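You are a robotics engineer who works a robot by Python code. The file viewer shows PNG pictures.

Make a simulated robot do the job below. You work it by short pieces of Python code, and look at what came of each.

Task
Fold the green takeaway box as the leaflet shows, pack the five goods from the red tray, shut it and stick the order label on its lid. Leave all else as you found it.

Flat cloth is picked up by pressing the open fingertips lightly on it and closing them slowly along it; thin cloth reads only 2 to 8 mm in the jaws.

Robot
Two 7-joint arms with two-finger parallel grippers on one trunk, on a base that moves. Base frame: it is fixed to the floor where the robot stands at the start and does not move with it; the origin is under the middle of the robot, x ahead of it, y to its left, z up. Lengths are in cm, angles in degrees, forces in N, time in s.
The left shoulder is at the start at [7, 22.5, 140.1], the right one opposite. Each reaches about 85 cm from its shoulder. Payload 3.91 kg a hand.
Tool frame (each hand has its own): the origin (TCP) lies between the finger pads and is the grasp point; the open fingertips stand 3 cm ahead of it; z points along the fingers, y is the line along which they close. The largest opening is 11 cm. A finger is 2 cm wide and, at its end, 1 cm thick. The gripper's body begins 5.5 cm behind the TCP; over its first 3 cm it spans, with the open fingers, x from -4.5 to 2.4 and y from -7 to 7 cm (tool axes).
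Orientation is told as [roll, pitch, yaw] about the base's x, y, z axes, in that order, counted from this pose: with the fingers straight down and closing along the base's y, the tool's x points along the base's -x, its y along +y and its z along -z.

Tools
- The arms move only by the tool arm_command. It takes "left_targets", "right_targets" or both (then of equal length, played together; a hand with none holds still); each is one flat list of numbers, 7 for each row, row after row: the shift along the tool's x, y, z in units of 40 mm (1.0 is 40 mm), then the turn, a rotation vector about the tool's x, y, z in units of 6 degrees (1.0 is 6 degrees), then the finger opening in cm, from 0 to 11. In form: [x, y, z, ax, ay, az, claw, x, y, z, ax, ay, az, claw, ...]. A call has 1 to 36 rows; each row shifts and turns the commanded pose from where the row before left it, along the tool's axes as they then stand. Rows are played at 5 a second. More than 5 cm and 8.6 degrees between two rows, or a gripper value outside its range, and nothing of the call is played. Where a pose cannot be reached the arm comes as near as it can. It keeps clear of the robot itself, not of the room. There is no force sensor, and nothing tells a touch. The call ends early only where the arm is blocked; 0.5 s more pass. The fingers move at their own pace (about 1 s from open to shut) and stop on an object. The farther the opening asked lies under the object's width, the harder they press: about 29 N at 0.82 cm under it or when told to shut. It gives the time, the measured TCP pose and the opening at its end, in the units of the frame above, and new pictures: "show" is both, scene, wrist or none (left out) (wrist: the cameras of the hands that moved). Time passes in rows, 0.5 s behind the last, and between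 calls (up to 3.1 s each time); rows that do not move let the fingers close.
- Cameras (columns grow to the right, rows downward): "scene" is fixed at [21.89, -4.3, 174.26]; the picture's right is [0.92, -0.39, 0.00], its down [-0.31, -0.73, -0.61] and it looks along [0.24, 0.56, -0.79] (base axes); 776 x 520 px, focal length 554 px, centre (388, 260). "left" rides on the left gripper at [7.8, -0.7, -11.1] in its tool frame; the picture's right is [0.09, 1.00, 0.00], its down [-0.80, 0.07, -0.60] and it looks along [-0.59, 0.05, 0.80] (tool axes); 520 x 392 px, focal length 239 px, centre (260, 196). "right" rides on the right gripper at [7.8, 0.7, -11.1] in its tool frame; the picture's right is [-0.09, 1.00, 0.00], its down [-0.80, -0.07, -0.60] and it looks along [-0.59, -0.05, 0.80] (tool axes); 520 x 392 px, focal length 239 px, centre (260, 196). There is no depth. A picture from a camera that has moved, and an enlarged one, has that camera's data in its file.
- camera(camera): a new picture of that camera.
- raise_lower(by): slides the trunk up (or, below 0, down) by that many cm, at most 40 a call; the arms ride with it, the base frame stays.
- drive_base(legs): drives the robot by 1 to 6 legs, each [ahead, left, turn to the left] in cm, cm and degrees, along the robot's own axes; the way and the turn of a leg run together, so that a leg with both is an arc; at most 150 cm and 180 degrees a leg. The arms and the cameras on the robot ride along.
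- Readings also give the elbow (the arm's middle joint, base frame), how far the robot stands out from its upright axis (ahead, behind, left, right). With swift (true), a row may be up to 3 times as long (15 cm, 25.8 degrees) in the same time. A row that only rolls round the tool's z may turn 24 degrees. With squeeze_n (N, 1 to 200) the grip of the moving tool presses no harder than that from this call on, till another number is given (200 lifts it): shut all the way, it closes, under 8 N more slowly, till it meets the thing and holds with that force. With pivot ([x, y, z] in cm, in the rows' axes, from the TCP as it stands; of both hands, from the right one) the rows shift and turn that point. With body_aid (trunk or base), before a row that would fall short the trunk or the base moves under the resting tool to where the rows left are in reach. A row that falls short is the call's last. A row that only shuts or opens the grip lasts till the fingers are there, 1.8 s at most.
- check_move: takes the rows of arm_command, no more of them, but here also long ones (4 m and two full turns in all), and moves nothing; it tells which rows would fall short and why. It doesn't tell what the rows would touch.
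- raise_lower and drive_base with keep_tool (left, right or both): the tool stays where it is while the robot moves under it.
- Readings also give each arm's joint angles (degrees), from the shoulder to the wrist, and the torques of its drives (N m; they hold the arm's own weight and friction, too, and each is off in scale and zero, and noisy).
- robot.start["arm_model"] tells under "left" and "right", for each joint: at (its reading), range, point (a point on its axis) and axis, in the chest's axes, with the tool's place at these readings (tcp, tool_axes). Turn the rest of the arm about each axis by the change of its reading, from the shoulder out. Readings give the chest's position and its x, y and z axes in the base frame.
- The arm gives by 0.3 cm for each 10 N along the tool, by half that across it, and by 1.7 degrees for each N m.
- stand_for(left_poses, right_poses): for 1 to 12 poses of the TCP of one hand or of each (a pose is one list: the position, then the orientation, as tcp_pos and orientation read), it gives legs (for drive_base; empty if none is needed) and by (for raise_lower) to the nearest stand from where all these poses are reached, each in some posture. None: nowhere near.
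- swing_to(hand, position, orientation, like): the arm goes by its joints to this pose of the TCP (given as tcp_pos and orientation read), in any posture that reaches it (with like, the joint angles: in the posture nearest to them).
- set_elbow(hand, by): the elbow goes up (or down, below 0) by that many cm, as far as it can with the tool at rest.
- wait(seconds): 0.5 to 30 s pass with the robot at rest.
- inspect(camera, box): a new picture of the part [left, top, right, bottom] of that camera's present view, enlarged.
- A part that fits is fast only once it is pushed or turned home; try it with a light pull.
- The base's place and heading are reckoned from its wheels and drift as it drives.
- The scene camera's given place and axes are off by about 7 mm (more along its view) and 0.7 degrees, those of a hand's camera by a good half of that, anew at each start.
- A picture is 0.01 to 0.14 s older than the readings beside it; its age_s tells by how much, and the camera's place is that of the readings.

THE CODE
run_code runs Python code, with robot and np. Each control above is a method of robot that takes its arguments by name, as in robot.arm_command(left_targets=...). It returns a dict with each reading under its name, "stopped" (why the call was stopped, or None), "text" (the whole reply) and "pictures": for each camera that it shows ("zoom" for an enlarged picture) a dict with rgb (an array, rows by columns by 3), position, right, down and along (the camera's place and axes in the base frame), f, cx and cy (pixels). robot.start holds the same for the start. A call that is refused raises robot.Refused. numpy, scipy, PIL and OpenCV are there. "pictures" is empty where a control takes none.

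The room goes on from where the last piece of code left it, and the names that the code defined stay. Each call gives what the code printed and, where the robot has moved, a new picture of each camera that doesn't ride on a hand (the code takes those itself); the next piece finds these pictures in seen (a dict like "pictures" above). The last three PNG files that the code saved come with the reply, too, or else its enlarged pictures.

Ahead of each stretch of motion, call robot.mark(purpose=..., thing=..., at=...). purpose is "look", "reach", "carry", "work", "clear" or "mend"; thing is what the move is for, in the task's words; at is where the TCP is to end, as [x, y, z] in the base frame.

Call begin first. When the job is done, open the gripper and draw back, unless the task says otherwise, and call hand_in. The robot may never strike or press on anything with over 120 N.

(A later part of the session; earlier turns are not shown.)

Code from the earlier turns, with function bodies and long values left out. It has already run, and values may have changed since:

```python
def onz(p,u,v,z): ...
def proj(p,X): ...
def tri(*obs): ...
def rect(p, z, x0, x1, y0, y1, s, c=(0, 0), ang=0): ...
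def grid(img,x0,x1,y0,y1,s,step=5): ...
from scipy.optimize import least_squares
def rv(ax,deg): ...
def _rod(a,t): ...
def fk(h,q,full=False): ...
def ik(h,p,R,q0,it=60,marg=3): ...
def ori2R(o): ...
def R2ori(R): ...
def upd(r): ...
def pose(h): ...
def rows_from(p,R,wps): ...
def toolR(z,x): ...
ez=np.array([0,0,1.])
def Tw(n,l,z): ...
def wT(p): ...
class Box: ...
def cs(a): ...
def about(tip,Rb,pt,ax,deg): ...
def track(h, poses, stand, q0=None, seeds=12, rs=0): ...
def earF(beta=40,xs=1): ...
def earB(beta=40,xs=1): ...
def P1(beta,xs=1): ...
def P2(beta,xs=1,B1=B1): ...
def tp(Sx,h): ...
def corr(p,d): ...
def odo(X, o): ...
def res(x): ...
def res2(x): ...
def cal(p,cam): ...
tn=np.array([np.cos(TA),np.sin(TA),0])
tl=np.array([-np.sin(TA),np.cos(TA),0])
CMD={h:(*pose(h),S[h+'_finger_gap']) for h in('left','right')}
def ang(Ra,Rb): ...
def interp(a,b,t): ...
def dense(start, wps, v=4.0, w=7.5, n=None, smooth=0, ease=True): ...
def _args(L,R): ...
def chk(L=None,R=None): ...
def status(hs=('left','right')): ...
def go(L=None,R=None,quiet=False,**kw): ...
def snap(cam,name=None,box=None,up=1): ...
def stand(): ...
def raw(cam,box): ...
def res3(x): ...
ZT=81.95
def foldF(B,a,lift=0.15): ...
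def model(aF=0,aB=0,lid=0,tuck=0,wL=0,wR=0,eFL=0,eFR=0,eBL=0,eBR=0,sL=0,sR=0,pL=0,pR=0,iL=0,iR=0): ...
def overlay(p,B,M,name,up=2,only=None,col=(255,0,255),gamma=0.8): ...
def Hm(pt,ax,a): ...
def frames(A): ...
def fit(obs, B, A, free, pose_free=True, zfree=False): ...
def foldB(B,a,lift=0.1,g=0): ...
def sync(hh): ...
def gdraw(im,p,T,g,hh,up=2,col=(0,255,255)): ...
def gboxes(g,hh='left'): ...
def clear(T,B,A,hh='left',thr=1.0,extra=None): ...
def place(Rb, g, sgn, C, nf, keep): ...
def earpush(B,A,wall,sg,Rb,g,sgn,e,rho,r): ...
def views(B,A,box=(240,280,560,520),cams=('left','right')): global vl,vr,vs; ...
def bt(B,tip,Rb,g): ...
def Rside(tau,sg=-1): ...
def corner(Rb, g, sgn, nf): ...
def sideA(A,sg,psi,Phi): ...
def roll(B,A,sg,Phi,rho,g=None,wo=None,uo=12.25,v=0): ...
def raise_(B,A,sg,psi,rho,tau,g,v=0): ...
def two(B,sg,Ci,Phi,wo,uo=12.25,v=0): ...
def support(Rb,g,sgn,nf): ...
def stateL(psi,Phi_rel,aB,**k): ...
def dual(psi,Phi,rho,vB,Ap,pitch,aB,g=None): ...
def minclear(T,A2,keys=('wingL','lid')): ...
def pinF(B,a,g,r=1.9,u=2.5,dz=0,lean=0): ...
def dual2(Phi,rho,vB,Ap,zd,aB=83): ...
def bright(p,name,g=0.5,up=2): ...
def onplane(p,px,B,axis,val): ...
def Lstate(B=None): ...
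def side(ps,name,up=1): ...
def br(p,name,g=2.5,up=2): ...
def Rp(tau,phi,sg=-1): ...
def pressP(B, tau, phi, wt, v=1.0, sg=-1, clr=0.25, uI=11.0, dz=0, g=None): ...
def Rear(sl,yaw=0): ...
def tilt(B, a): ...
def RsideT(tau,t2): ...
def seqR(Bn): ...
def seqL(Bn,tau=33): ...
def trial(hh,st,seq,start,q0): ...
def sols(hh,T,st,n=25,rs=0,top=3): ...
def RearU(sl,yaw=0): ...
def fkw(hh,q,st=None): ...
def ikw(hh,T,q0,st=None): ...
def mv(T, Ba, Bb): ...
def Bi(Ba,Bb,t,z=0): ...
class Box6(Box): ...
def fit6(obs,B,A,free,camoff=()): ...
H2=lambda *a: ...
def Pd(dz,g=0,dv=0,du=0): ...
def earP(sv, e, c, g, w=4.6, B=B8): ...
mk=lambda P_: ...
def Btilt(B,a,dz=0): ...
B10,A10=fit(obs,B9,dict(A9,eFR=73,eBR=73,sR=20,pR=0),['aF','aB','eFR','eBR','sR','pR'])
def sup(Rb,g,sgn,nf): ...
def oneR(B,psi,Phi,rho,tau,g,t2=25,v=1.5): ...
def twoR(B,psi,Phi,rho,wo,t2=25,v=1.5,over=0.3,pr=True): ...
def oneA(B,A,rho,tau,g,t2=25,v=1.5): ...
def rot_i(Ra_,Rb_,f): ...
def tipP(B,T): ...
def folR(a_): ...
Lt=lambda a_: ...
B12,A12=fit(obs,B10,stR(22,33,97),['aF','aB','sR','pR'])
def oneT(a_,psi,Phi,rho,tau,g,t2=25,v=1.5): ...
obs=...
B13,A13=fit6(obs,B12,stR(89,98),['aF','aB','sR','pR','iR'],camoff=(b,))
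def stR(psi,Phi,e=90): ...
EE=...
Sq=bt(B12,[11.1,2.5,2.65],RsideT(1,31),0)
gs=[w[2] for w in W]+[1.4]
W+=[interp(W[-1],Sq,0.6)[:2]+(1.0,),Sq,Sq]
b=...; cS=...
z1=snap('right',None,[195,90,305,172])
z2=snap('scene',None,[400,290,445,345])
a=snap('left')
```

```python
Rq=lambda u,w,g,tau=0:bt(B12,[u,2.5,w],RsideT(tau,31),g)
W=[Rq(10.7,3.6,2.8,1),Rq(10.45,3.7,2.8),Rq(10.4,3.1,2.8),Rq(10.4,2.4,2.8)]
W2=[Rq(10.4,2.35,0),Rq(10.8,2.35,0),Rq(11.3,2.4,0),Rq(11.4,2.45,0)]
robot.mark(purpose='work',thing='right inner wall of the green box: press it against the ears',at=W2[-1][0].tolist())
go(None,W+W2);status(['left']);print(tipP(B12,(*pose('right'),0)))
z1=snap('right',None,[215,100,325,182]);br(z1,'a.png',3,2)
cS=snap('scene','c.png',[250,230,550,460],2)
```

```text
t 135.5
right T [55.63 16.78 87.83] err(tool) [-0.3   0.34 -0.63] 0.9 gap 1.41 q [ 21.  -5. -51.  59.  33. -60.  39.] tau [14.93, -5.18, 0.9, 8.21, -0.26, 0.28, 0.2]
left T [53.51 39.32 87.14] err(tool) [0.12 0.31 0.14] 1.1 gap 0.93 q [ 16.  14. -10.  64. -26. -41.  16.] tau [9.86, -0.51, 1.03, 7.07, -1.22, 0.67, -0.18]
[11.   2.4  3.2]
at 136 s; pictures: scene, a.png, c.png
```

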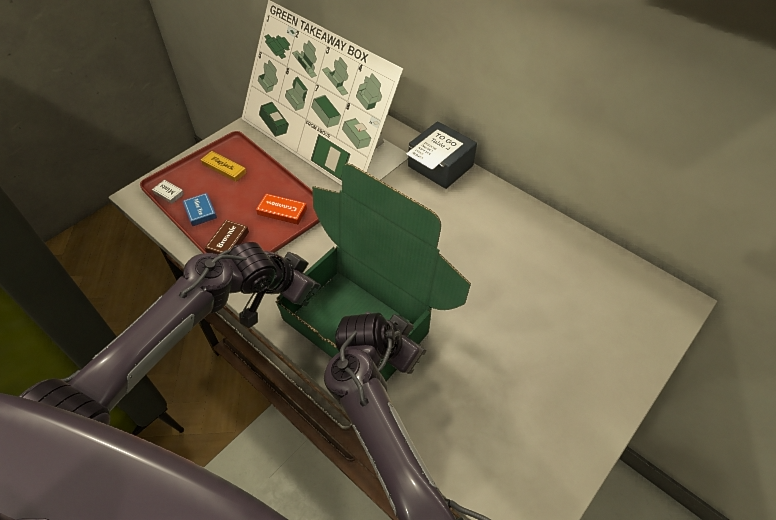

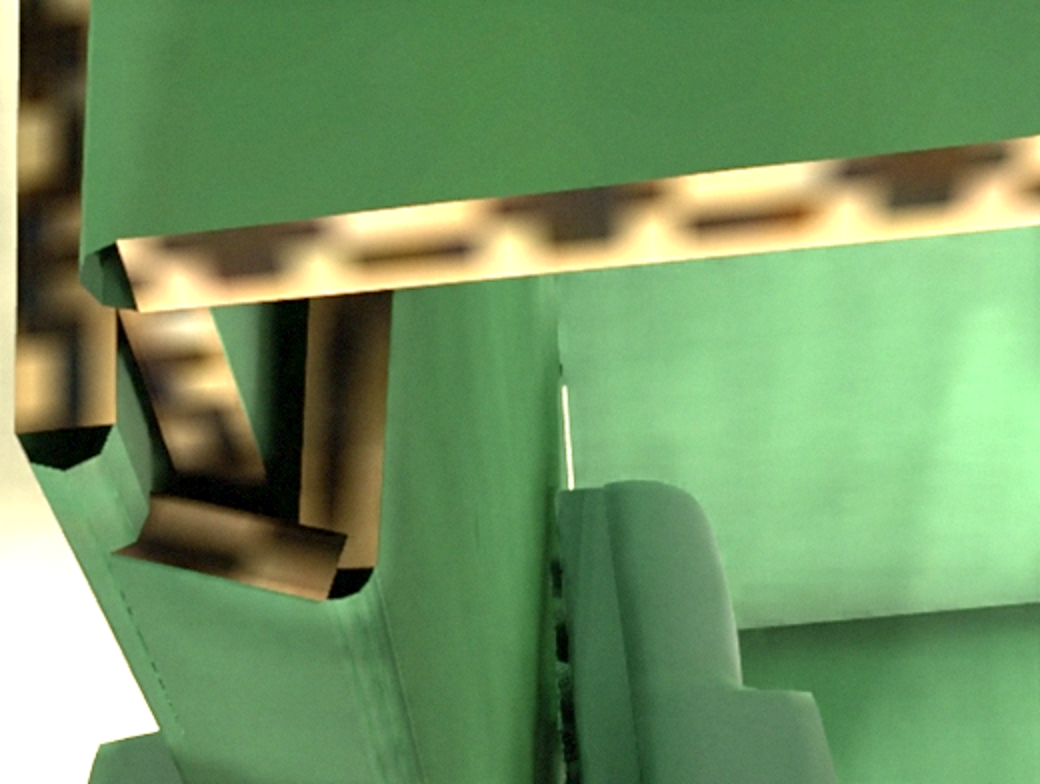

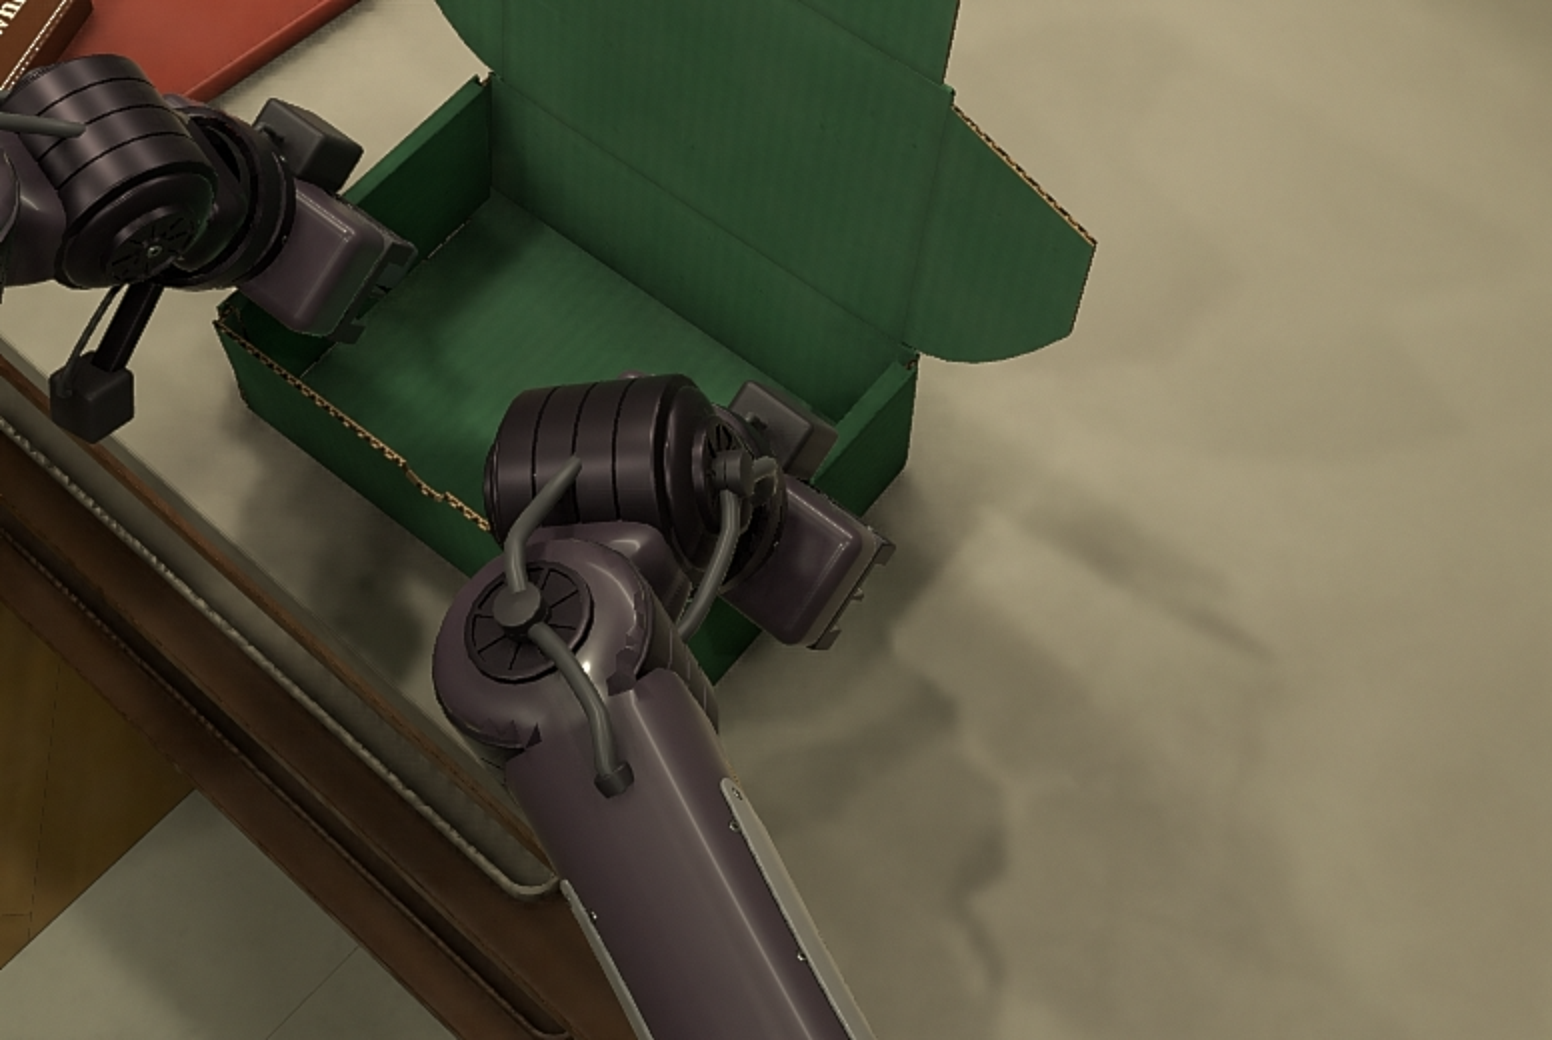

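```python
go(None,[Rq(11.35,3.0,0),Rq(11.35,3.5,0)]);status(['left']);print(tipP(B12,(*pose('right'),0)))
z1=snap('right',None,[215,100,325,182]);br(z1,'a.png',3,2)
```

```text
t 136.6
right T [55.56 16.57 88.21] err(tool) [ 0.11  0.08 -0.1 ] 0.7 gap 0.88 q [ 22.  -4. -52.  60.  34. -62.  38.] tau [22.25, -6.52, 1.86, 14.65, 0.45, 1.41, 0.61]
left T [53.57 39.29 87.23] err(tool) [0.02 0.27 0.1 ] 1.1 gap 0.92 q [ 16.  14.  -9.  64. -27. -42.  16.] tau [8.07, -1.09, 1.03, 5.57, -1.32, 0.36, -0.26]
[11.3  2.4  3.5]
at 137 s; pictures: scene, a.png
```

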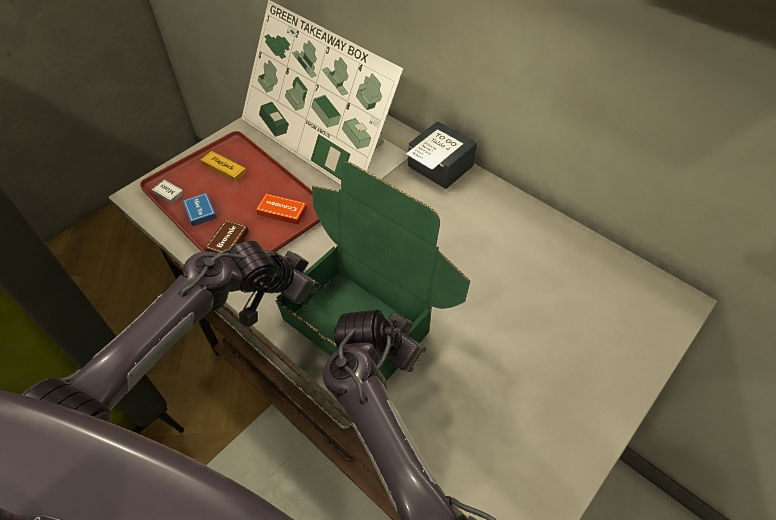

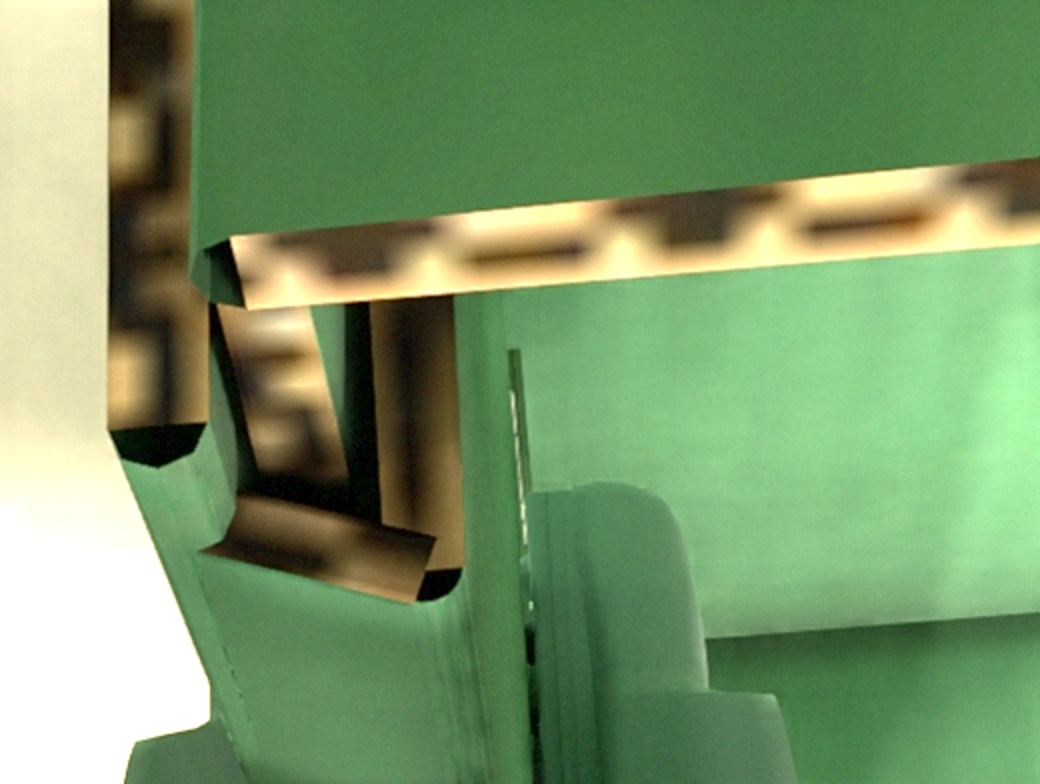

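```python
B14=Box(B12.p([-0.08,0,0]),B12.ang)
PR=lambda phi,wt,**k:pressP(B14,31,phi,wt,v=2.4,sg=1,**k)
for wt in (2.6,2.0,1.6): print(wt,round(PR(10,wt)[1],2),tipP(B14,PR(10,wt)[0]),round(PR(10,wt)[0][2],2),clear(PR(10,wt)[0],B14,stR(90,180),'right',0.6))
def Pd(dz,du=0,dv=0):
    T=PR(10,1.6,dz=-dz,g=0)[0];return (T[0]+B14.d([du,dv,0]),T[1],0)
W=[(*CMD['right'][:2],1.4),(*PR(3,2.8)[0][:2],1.9),(*PR(7,2.45)[0][:2],2.2),(*PR(10,2.05)[0][:2],2.25)]
W2=[Pd(-0.4),Pd(-0.35),Pd(0.1),Pd(0.7,0.05),Pd(1.3,0.1),Pd(1.8,0.15)]
Lo=(CMD['left'][0],CMD['left'][1],3.4)
if chk([Lo]*10,W+W2):
    robot.mark(purpose='work',thing='right inner wall of the green box: press its top down so that the tabs drop into the slots',at=W2[-1][0].tolist())
    go([Lo]*4,W,quiet=True);go(None,W2,squeeze_n=8);print(tipP(B14,(*pose('right'),0)))
    z1=snap('right',None,[185,100,335,212]);br(z1,'a.png',3,2);b=snap('right');br(b,'b.png',2,2)
    cS=snap('scene','c.png',[250,230,550,460],2)
```

```text
2.6 9.21 [12.   2.4  3.2] 2.14 {'earBR/tip+': 0.4, 'outerR/tip+': 0.6, 'outerR/fin-': 0.4, 'spineR/fin-': 0.4, 'innerR/tip+': -0.1, 'innerR/fin+': 0.2}
2.0 8.61 [12.   2.4  2.7] 2.25 {'earBR/tip+': 0.5, 'outerR/tip+': 0.6, 'outerR/fin-': 0.4, 'spineR/fin-': 0.4, 'innerR/tip+': -0.1, 'innerR/fin+': 0.2}
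1.6 8.21 [12.1  2.4  2.3] 2.32 {'earBR/tip+': 0.4, 'outerR/rail': 0.4, 'outerR/tip+': 0.6, 'outerR/fin-': 0.4, 'spineR/rail': 0.3, 'spineR/fin-': 0.4, 'innerR/rail': 0.3, 'innerR/tip+': -0.1, 'innerR/fin+': 0.2}
check 10 rows: every row is in reach
t 140.5
right T [55.54 16.35 86.37] err(tool) [-0.59 -0.   -1.14] 1.3 gap 2.37 q [ 28.  -8. -58.  47.  30. -66.  45.] tau [3.29, -2.94, -0.04, 0.44, -1.56, -0.23, 0.05]
[12.   2.3  1.7]
at 140 s; pictures: scene, a.png, b.png, c.png
```

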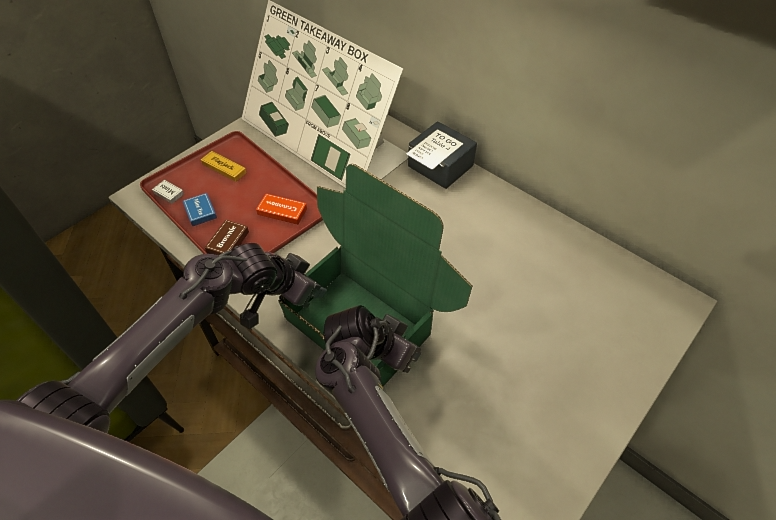

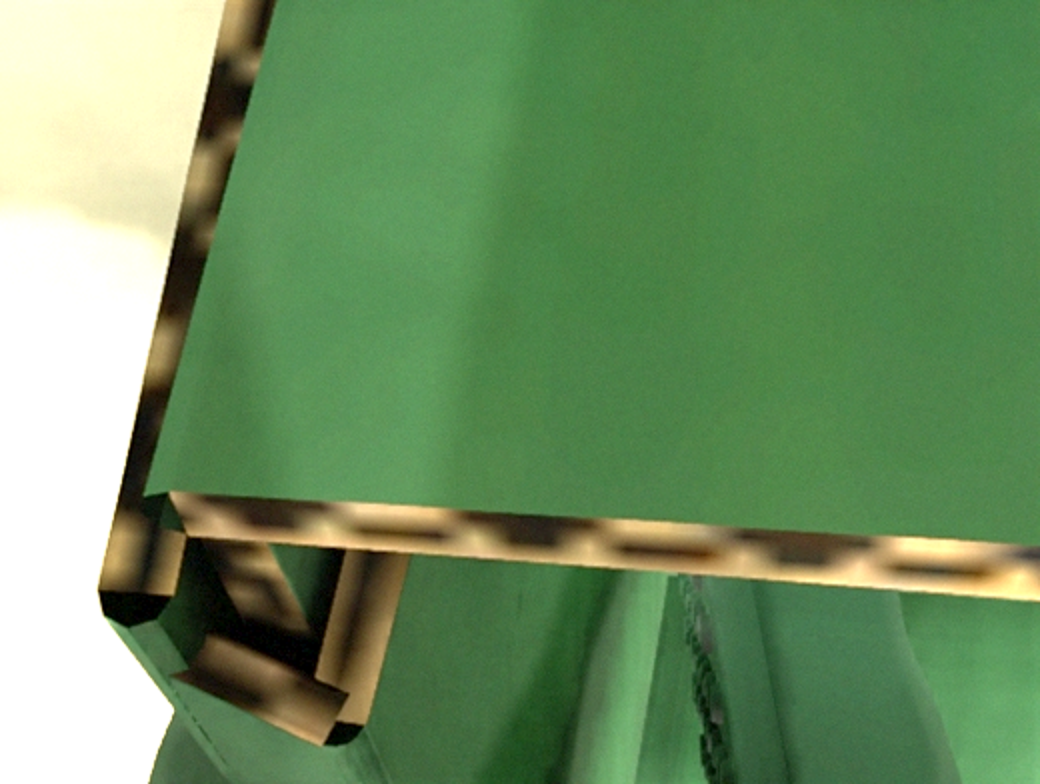

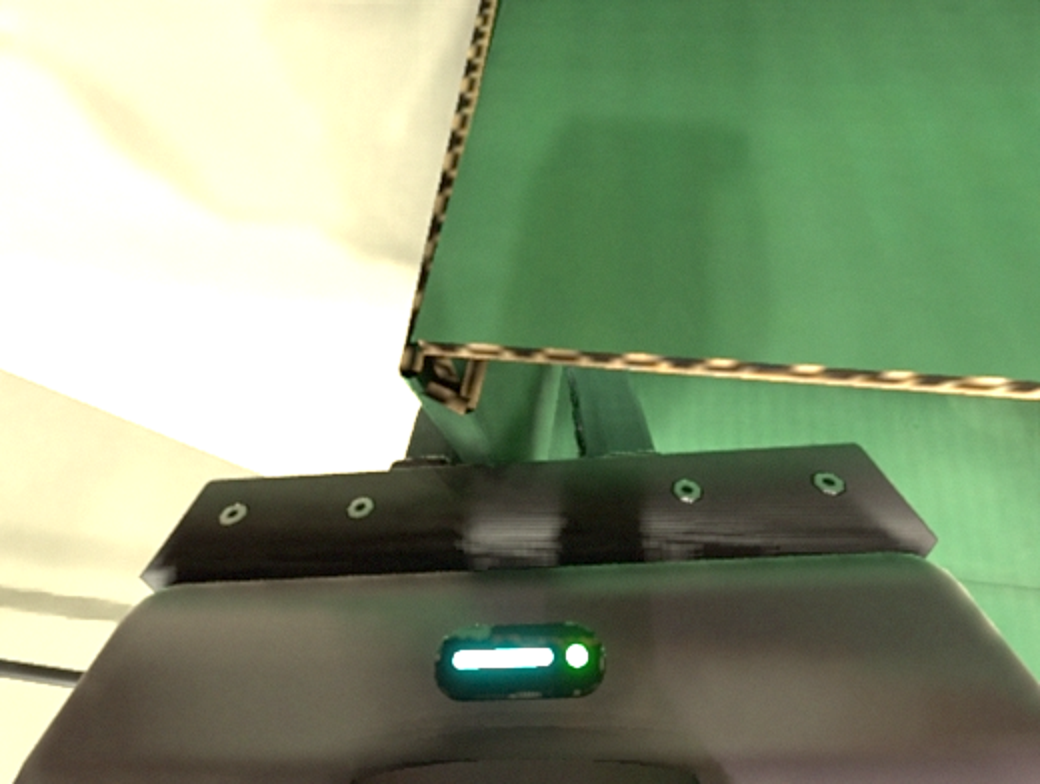

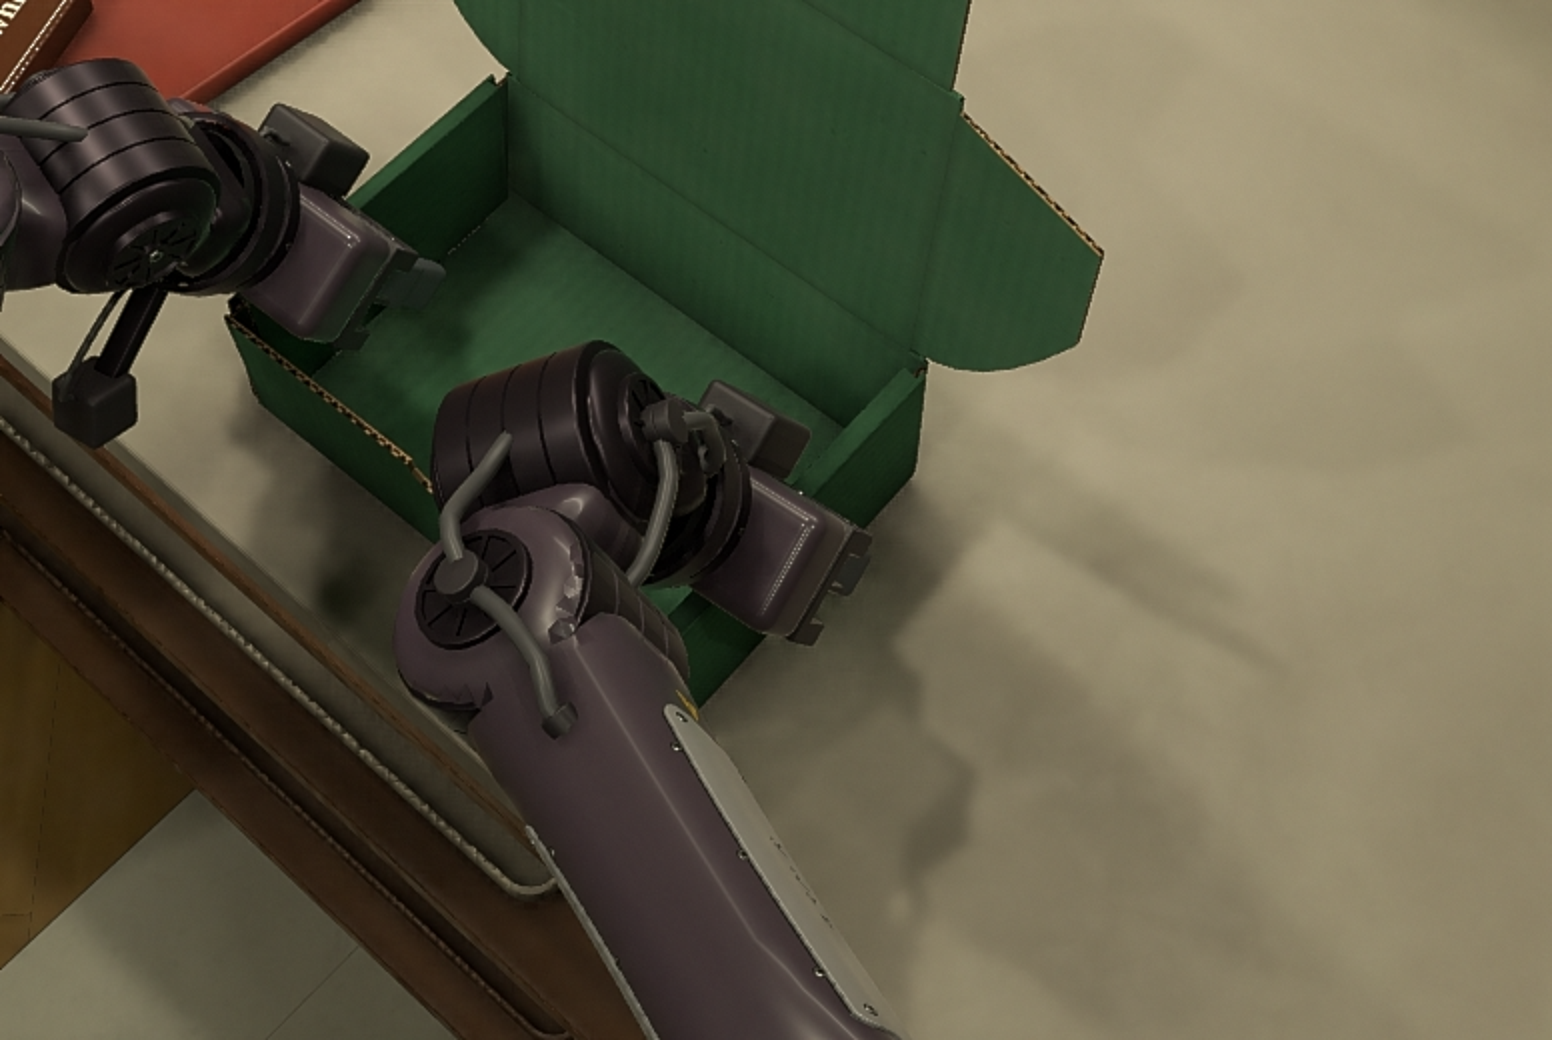

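```python
robot.mark(purpose='mend',thing='right inner wall of the green box: bring its tabs over the slots again',at=Pd(-0.1)[0].tolist())
go(None,[Pd(0.7),Pd(0.0),Pd(-0.15),Pd(-0.15)],squeeze_n=18);print(tipP(B14,(*pose('right'),0)))
z1=snap('right',None,[185,100,335,212]);br(z1,'a.png',3,2);b=snap('right');br(b,'b.png',2,2)
```

```text
t 141.7
right T [55.4  16.44 87.3 ] err(tool) [ 0.04  0.09 -0.33] 1.6 gap 1.59 q [ 28.  -6. -60.  52.  30. -70.  46.] tau [18.26, -3.54, 2.55, 8.01, 0.87, -0.27, -0.18]
[11.9  2.2  2.6]
at 142 s; pictures: scene, a.png, b.png
```

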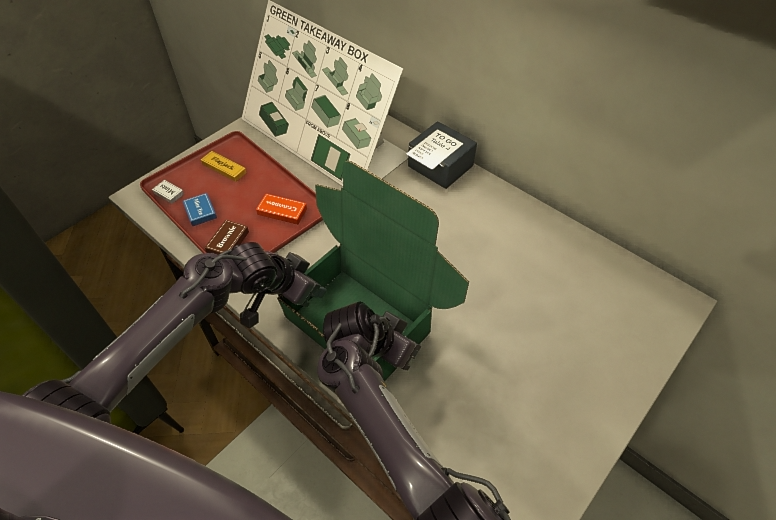

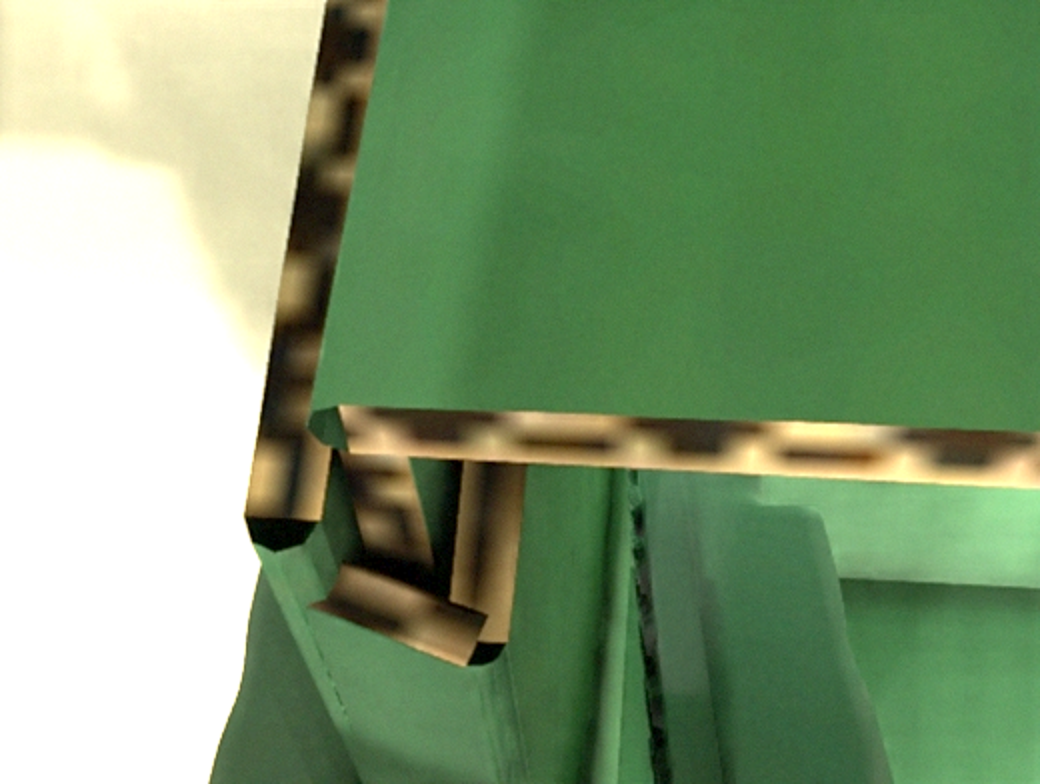

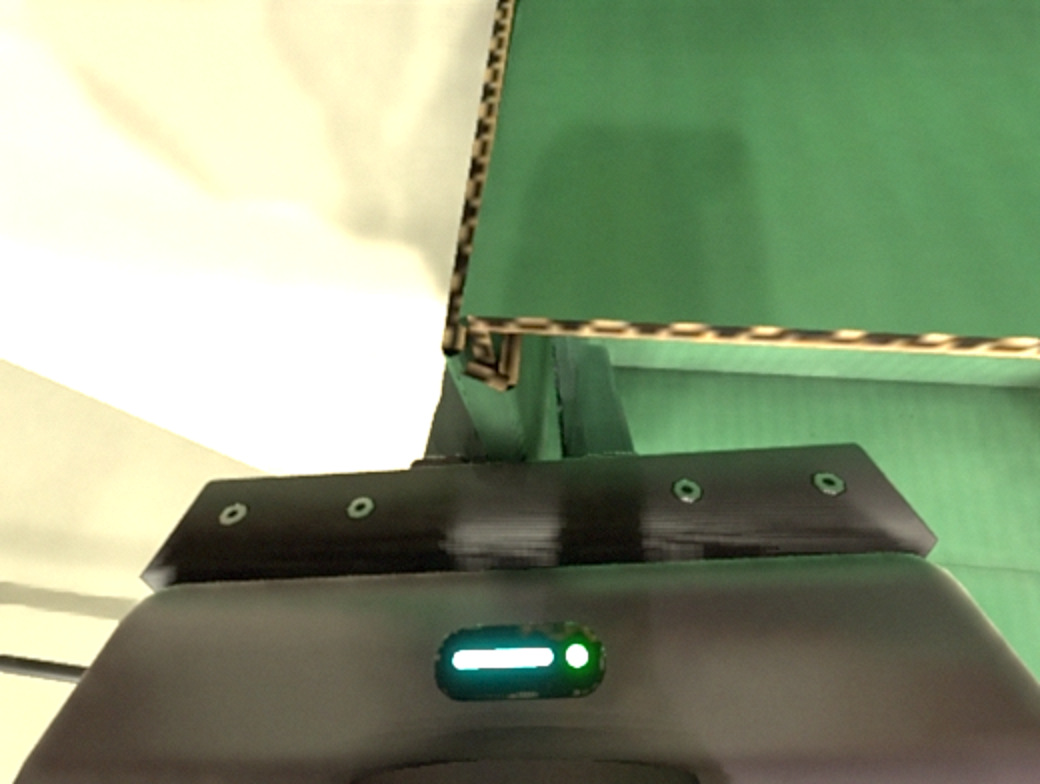

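```python
robot.mark(purpose='work',thing='right inner wall of the green box: press its top down so that the tabs drop into the slots',at=Pd(2.1)[0].tolist())
go(None,[Pd(0.4),Pd(1.0),Pd(1.6),Pd(2.1)]);print(tipP(B14,(*pose('right'),0)))
z1=snap('right',None,[185,110,335,222]);br(z1,'a.png',3,2);b=snap('right');br(b,'b.png',2,2)
```

```text
t 142.8
right T [55.44 16.43 86.42] err(tool) [-0.69 -0.09 -1.48] 2.5 gap 1.61 q [ 28.  -7. -58.  48.  28. -66.  47.] tau [2.91, -2.55, 0.16, -1.89, -2.43, 0.35, -0.21]
[11.8  2.2  1.8]
at 143 s; pictures: scene, a.png, b.png
```

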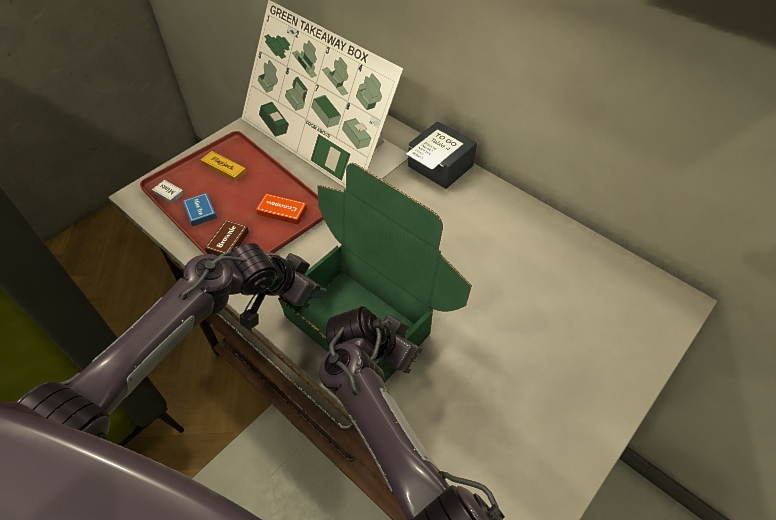

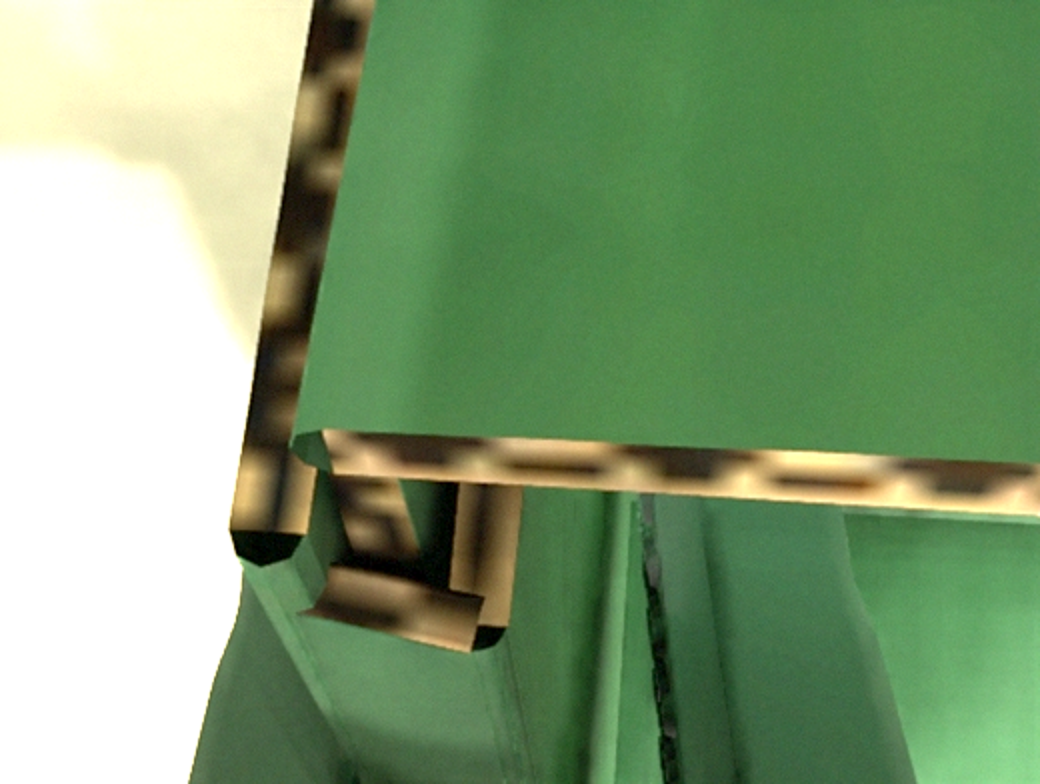

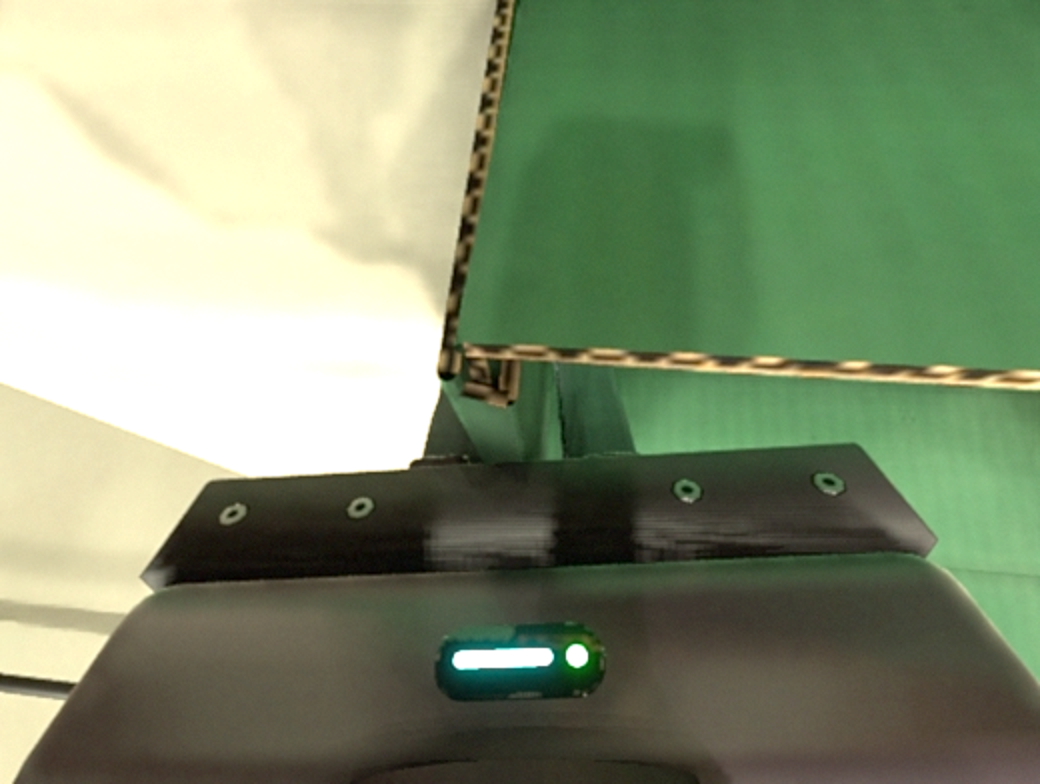

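```python
go(None,[Pd(2.3),Pd(2.55),Pd(2.8)],squeeze_n=6);print(tipP(B14,(*pose('right'),0)))
z1=snap('right',None,[185,110,335,222]);br(z1,'a.png',3,2)
zT=snap('scene','b.png',[135,125,335,280],2)
cS=snap('scene','c.png',[385,105,495,195],2)
```

```text
t 143.7
right T [55.52 16.54 86.07] err(tool) [-0.9  -0.06 -1.76] 2.3 gap 1.78 q [ 29.  -7. -58.  47.  24. -67.  50.] tau [-0.35, -2.14, -0.45, -2.53, -2.08, 0.88, 0.26]
[11.8  2.3  1.4]
at 144 s; pictures: scene, a.png, b.png, c.png
```

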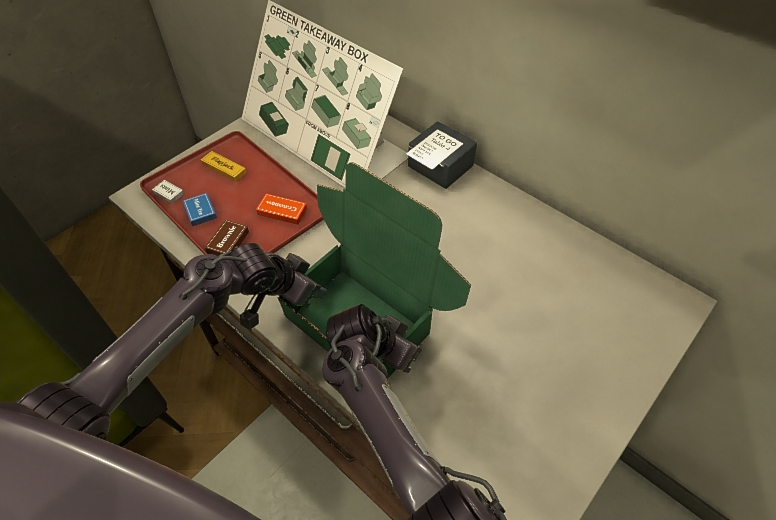

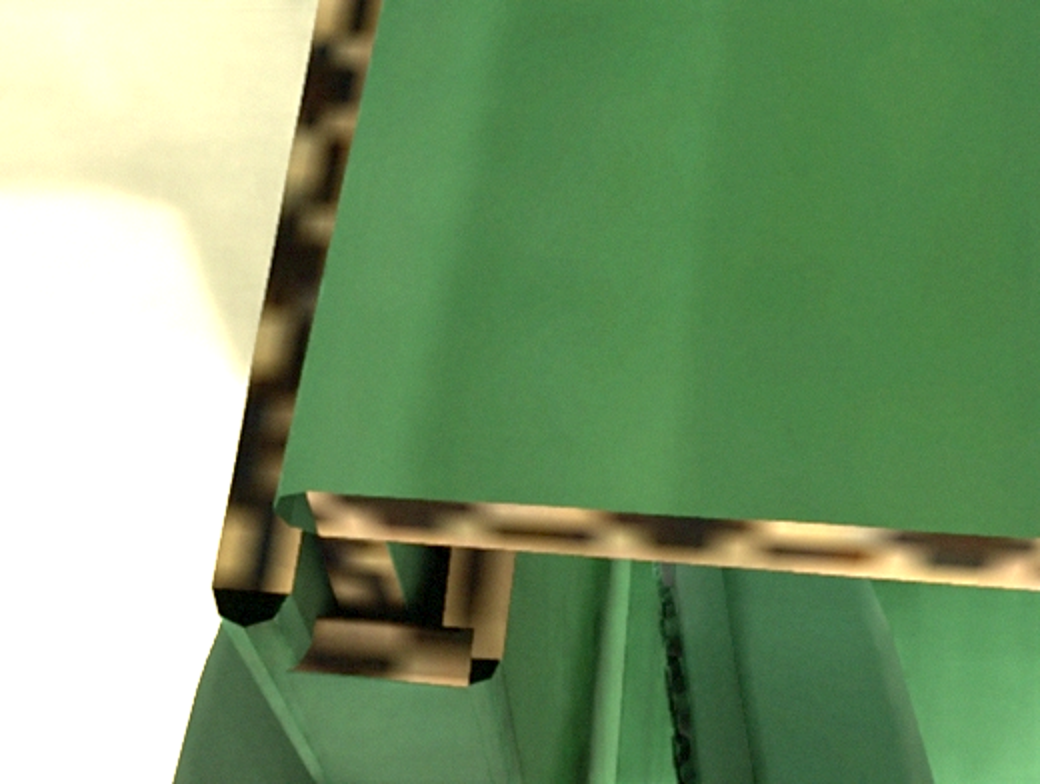

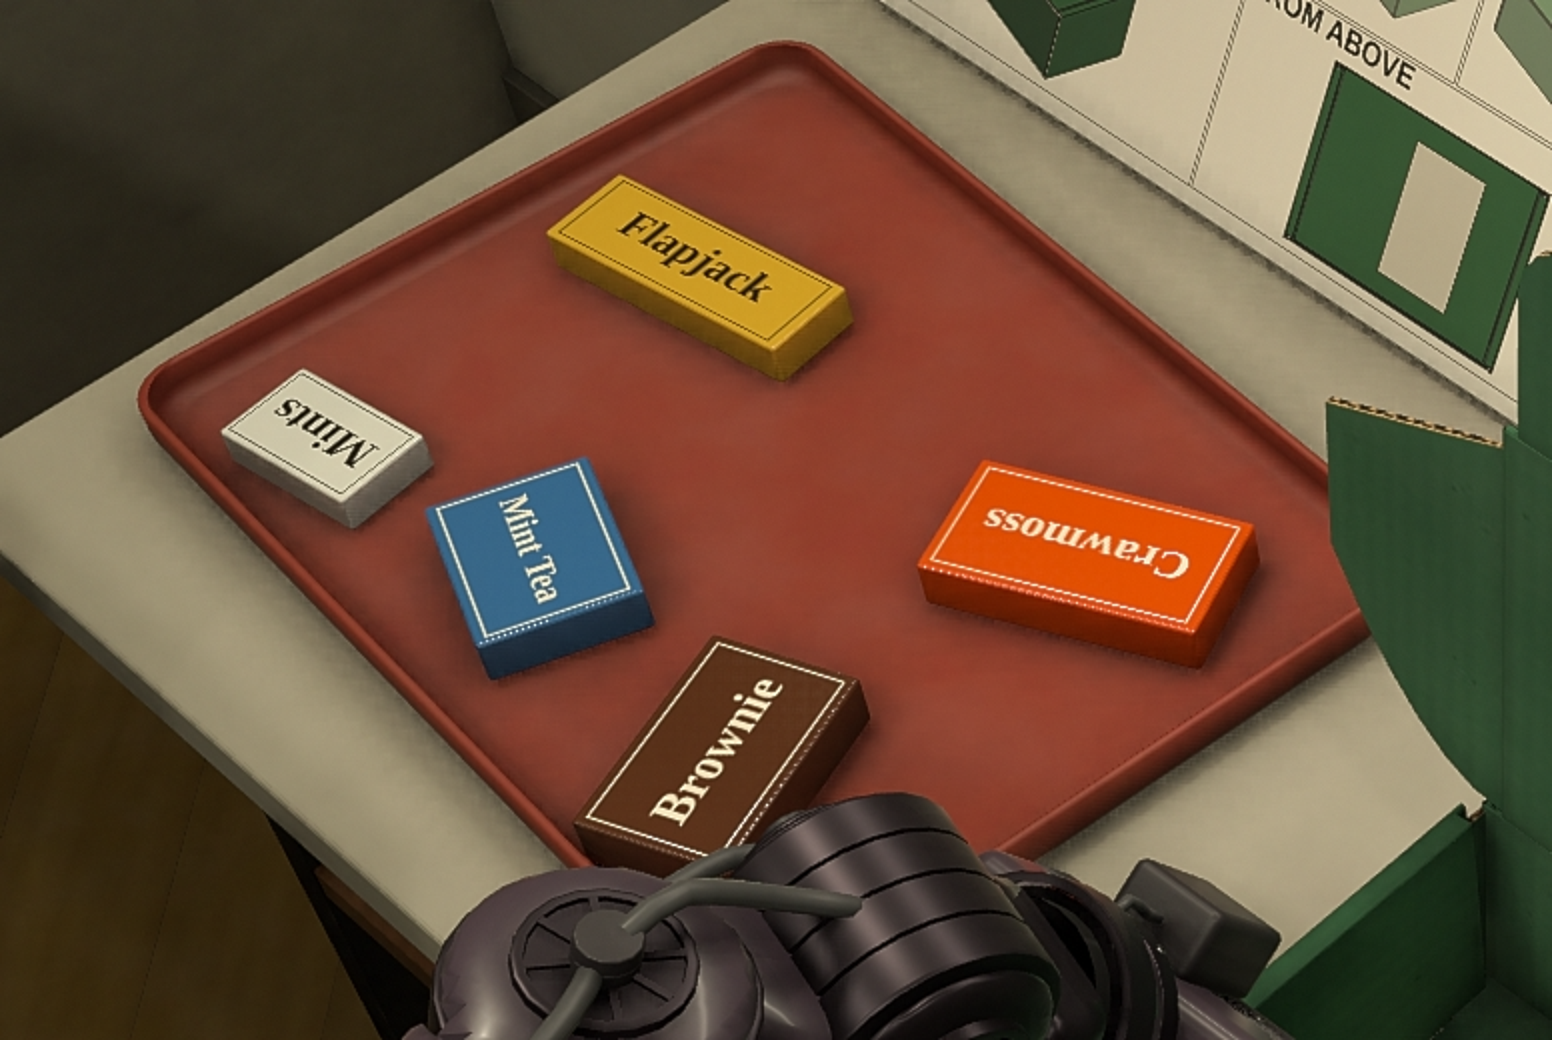

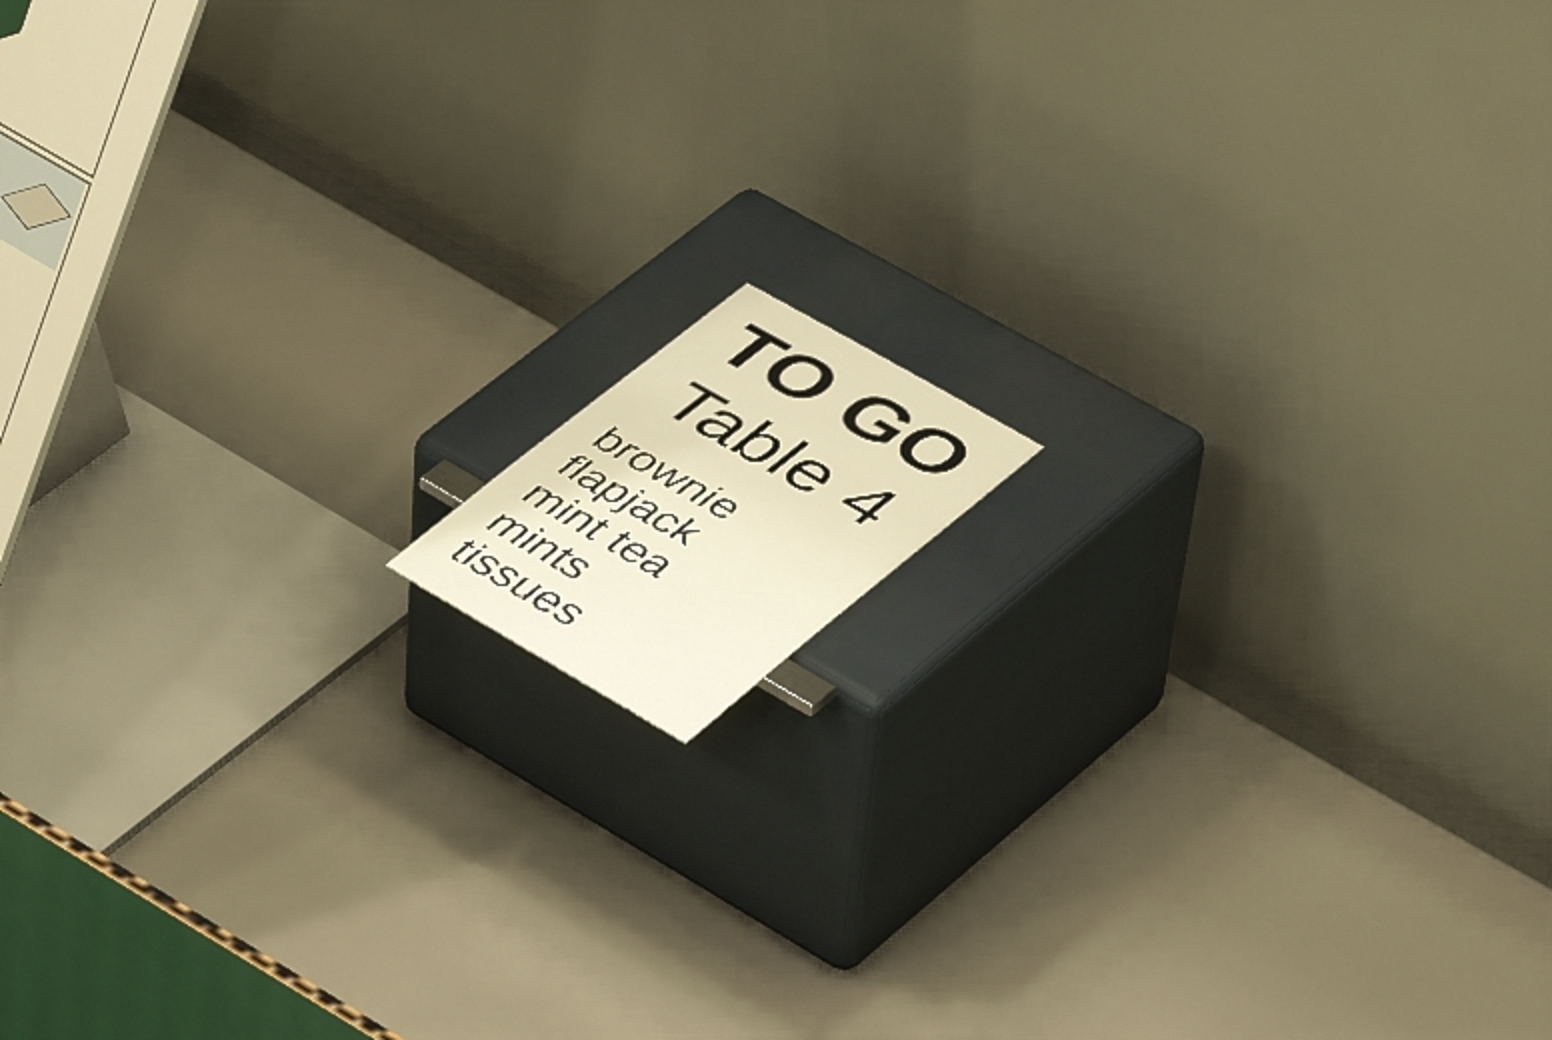

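```python
def cub(x,z0):
    n_,l_,a_,L_,W_,H_=x;ca,sa=cs(a_);d1=tn*ca+tl*sa;d2=-tn*sa+tl*ca;c0=Tw(n_,l_,z0)
    return {(i,j,k):c0+d1*i*L_/2+d2*j*W_/2+ez*H_*k for i in(-1,1) for j in(-1,1) for k in(0,1)}
def fitcub(p,top,bot,z0,extra=(),H0=2):
    P_=np.array([wT(onz(p,*H2(*q),z0+H0)) for q in top]);e=[P_[(i+1)%len(P_)]-P_[i] for i in range(2)];e.sort(key=lambda v:-np.linalg.norm(v))
    c0=(P_[0]+P_[2])/2;x0=[c0[0],c0[1],np.degrees(np.arctan2(e[0][1],e[0][0])),np.linalg.norm(e[0]),np.linalg.norm(e[1]),H0]
    C=cub(x0,z0);near=lambda q,k:min([kk for kk in C if kk[2]==k],key=lambda kk:np.linalg.norm(proj(p,C[kk])-H2(*q)))
    ob=[(near(q,1),H2(*q)) for q in top]+[(near(q,0),H2(*q)) for q in bot]
    s_=least_squares(lambda x:np.concatenate([proj(p,cub(x,z0)[k])-q for k,q in ob]),x0);x=s_.x;x[2]=(x[2]+90)%180-90
    return x,float(np.abs(s_.fun).max())
ZF=ZT+0.3
GD={'flapjack':([(618,175),(546,234),(775,349),(847,289)],[(552,263),(781,381),(853,320)]),
'mints':([(302,369),(221,434),(341,503),(424,437)],[(228,457),(350,529),(433,463)]),
'mint tea':([(425,510),(587,457),(645,592),(480,647)],[(492,681),(655,624)]),
'brownie':([(573,823),(716,635),(859,680)],[(871,717),(585,857)]),
'tissues':([(984,460),(1257,525),(1196,635),(917,569)],[(925,602),(1201,669),(1260,563)])}
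G={}
for k,(t_,b_) in GD.items():
    G[k],r_=fitcub(zT,t_,b_,ZF);print(k,np.round(G[k],2),round(r_,1))
xd,r_=fitcub(cS,[(750,187),(412,440),(875,712),(1205,435)],[(405,712),(848,975),(1166,703)],ZT,H0=7);print('disp',np.round(xd,2),r_)
zl=ZT+xd[5]+0.03
for q in ((747,283),(1044,447),(686,743),(386,565),(420,484),(811,714)): print(q,wT(onz(cS,*H2(*q),zl)))
for q in ((140,400),(790,40),(1368,625),(1040,858),(590,868),(1326,462)): print('tray',q,wT(onz(zT,*H2(*q),ZT+1.5)))
cD=cS
```

```text
flapjack [ 65.9   82.08 -81.54  11.05   3.72   1.42] 1.3
mints [ 52.09  84.97 -82.41   6.     3.77   1.17] 1.2
mint tea [53.48 74.68 68.36  6.94  5.5   1.59] 0.6
brownie [52.   63.04 19.85  8.44  5.37  1.76] 0.7
tissues [ 65.72  60.92 -66.08   9.98   5.13   1.71] 1.1
disp [101.31  43.61  89.71  11.77  10.77   7.23] 1.1076482105872856
(747, 283) [104.22  47.54  89.21]
(1044, 447) [104.18  39.92  89.21]
(686, 743) [92.74 39.93 89.21]
(386, 565) [92.78 47.55 89.21]
(420, 484) [95.05 48.59 89.21]
(811, 714) [94.97 38.63 89.21]
tray (140, 400) [48.94 91.09 83.45]
tray (790, 40) [76.05 89.31 83.45]
tray (1368, 625) [69.74 51.78 83.45]
tray (1040, 858) [56.11 52.47 83.45]
tray (590, 868) [46.55 62.69 83.45]
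tray (1326, 462) [74.02 58.18 83.45]
at 144 s; pictures: none, as the robot has not moved
```

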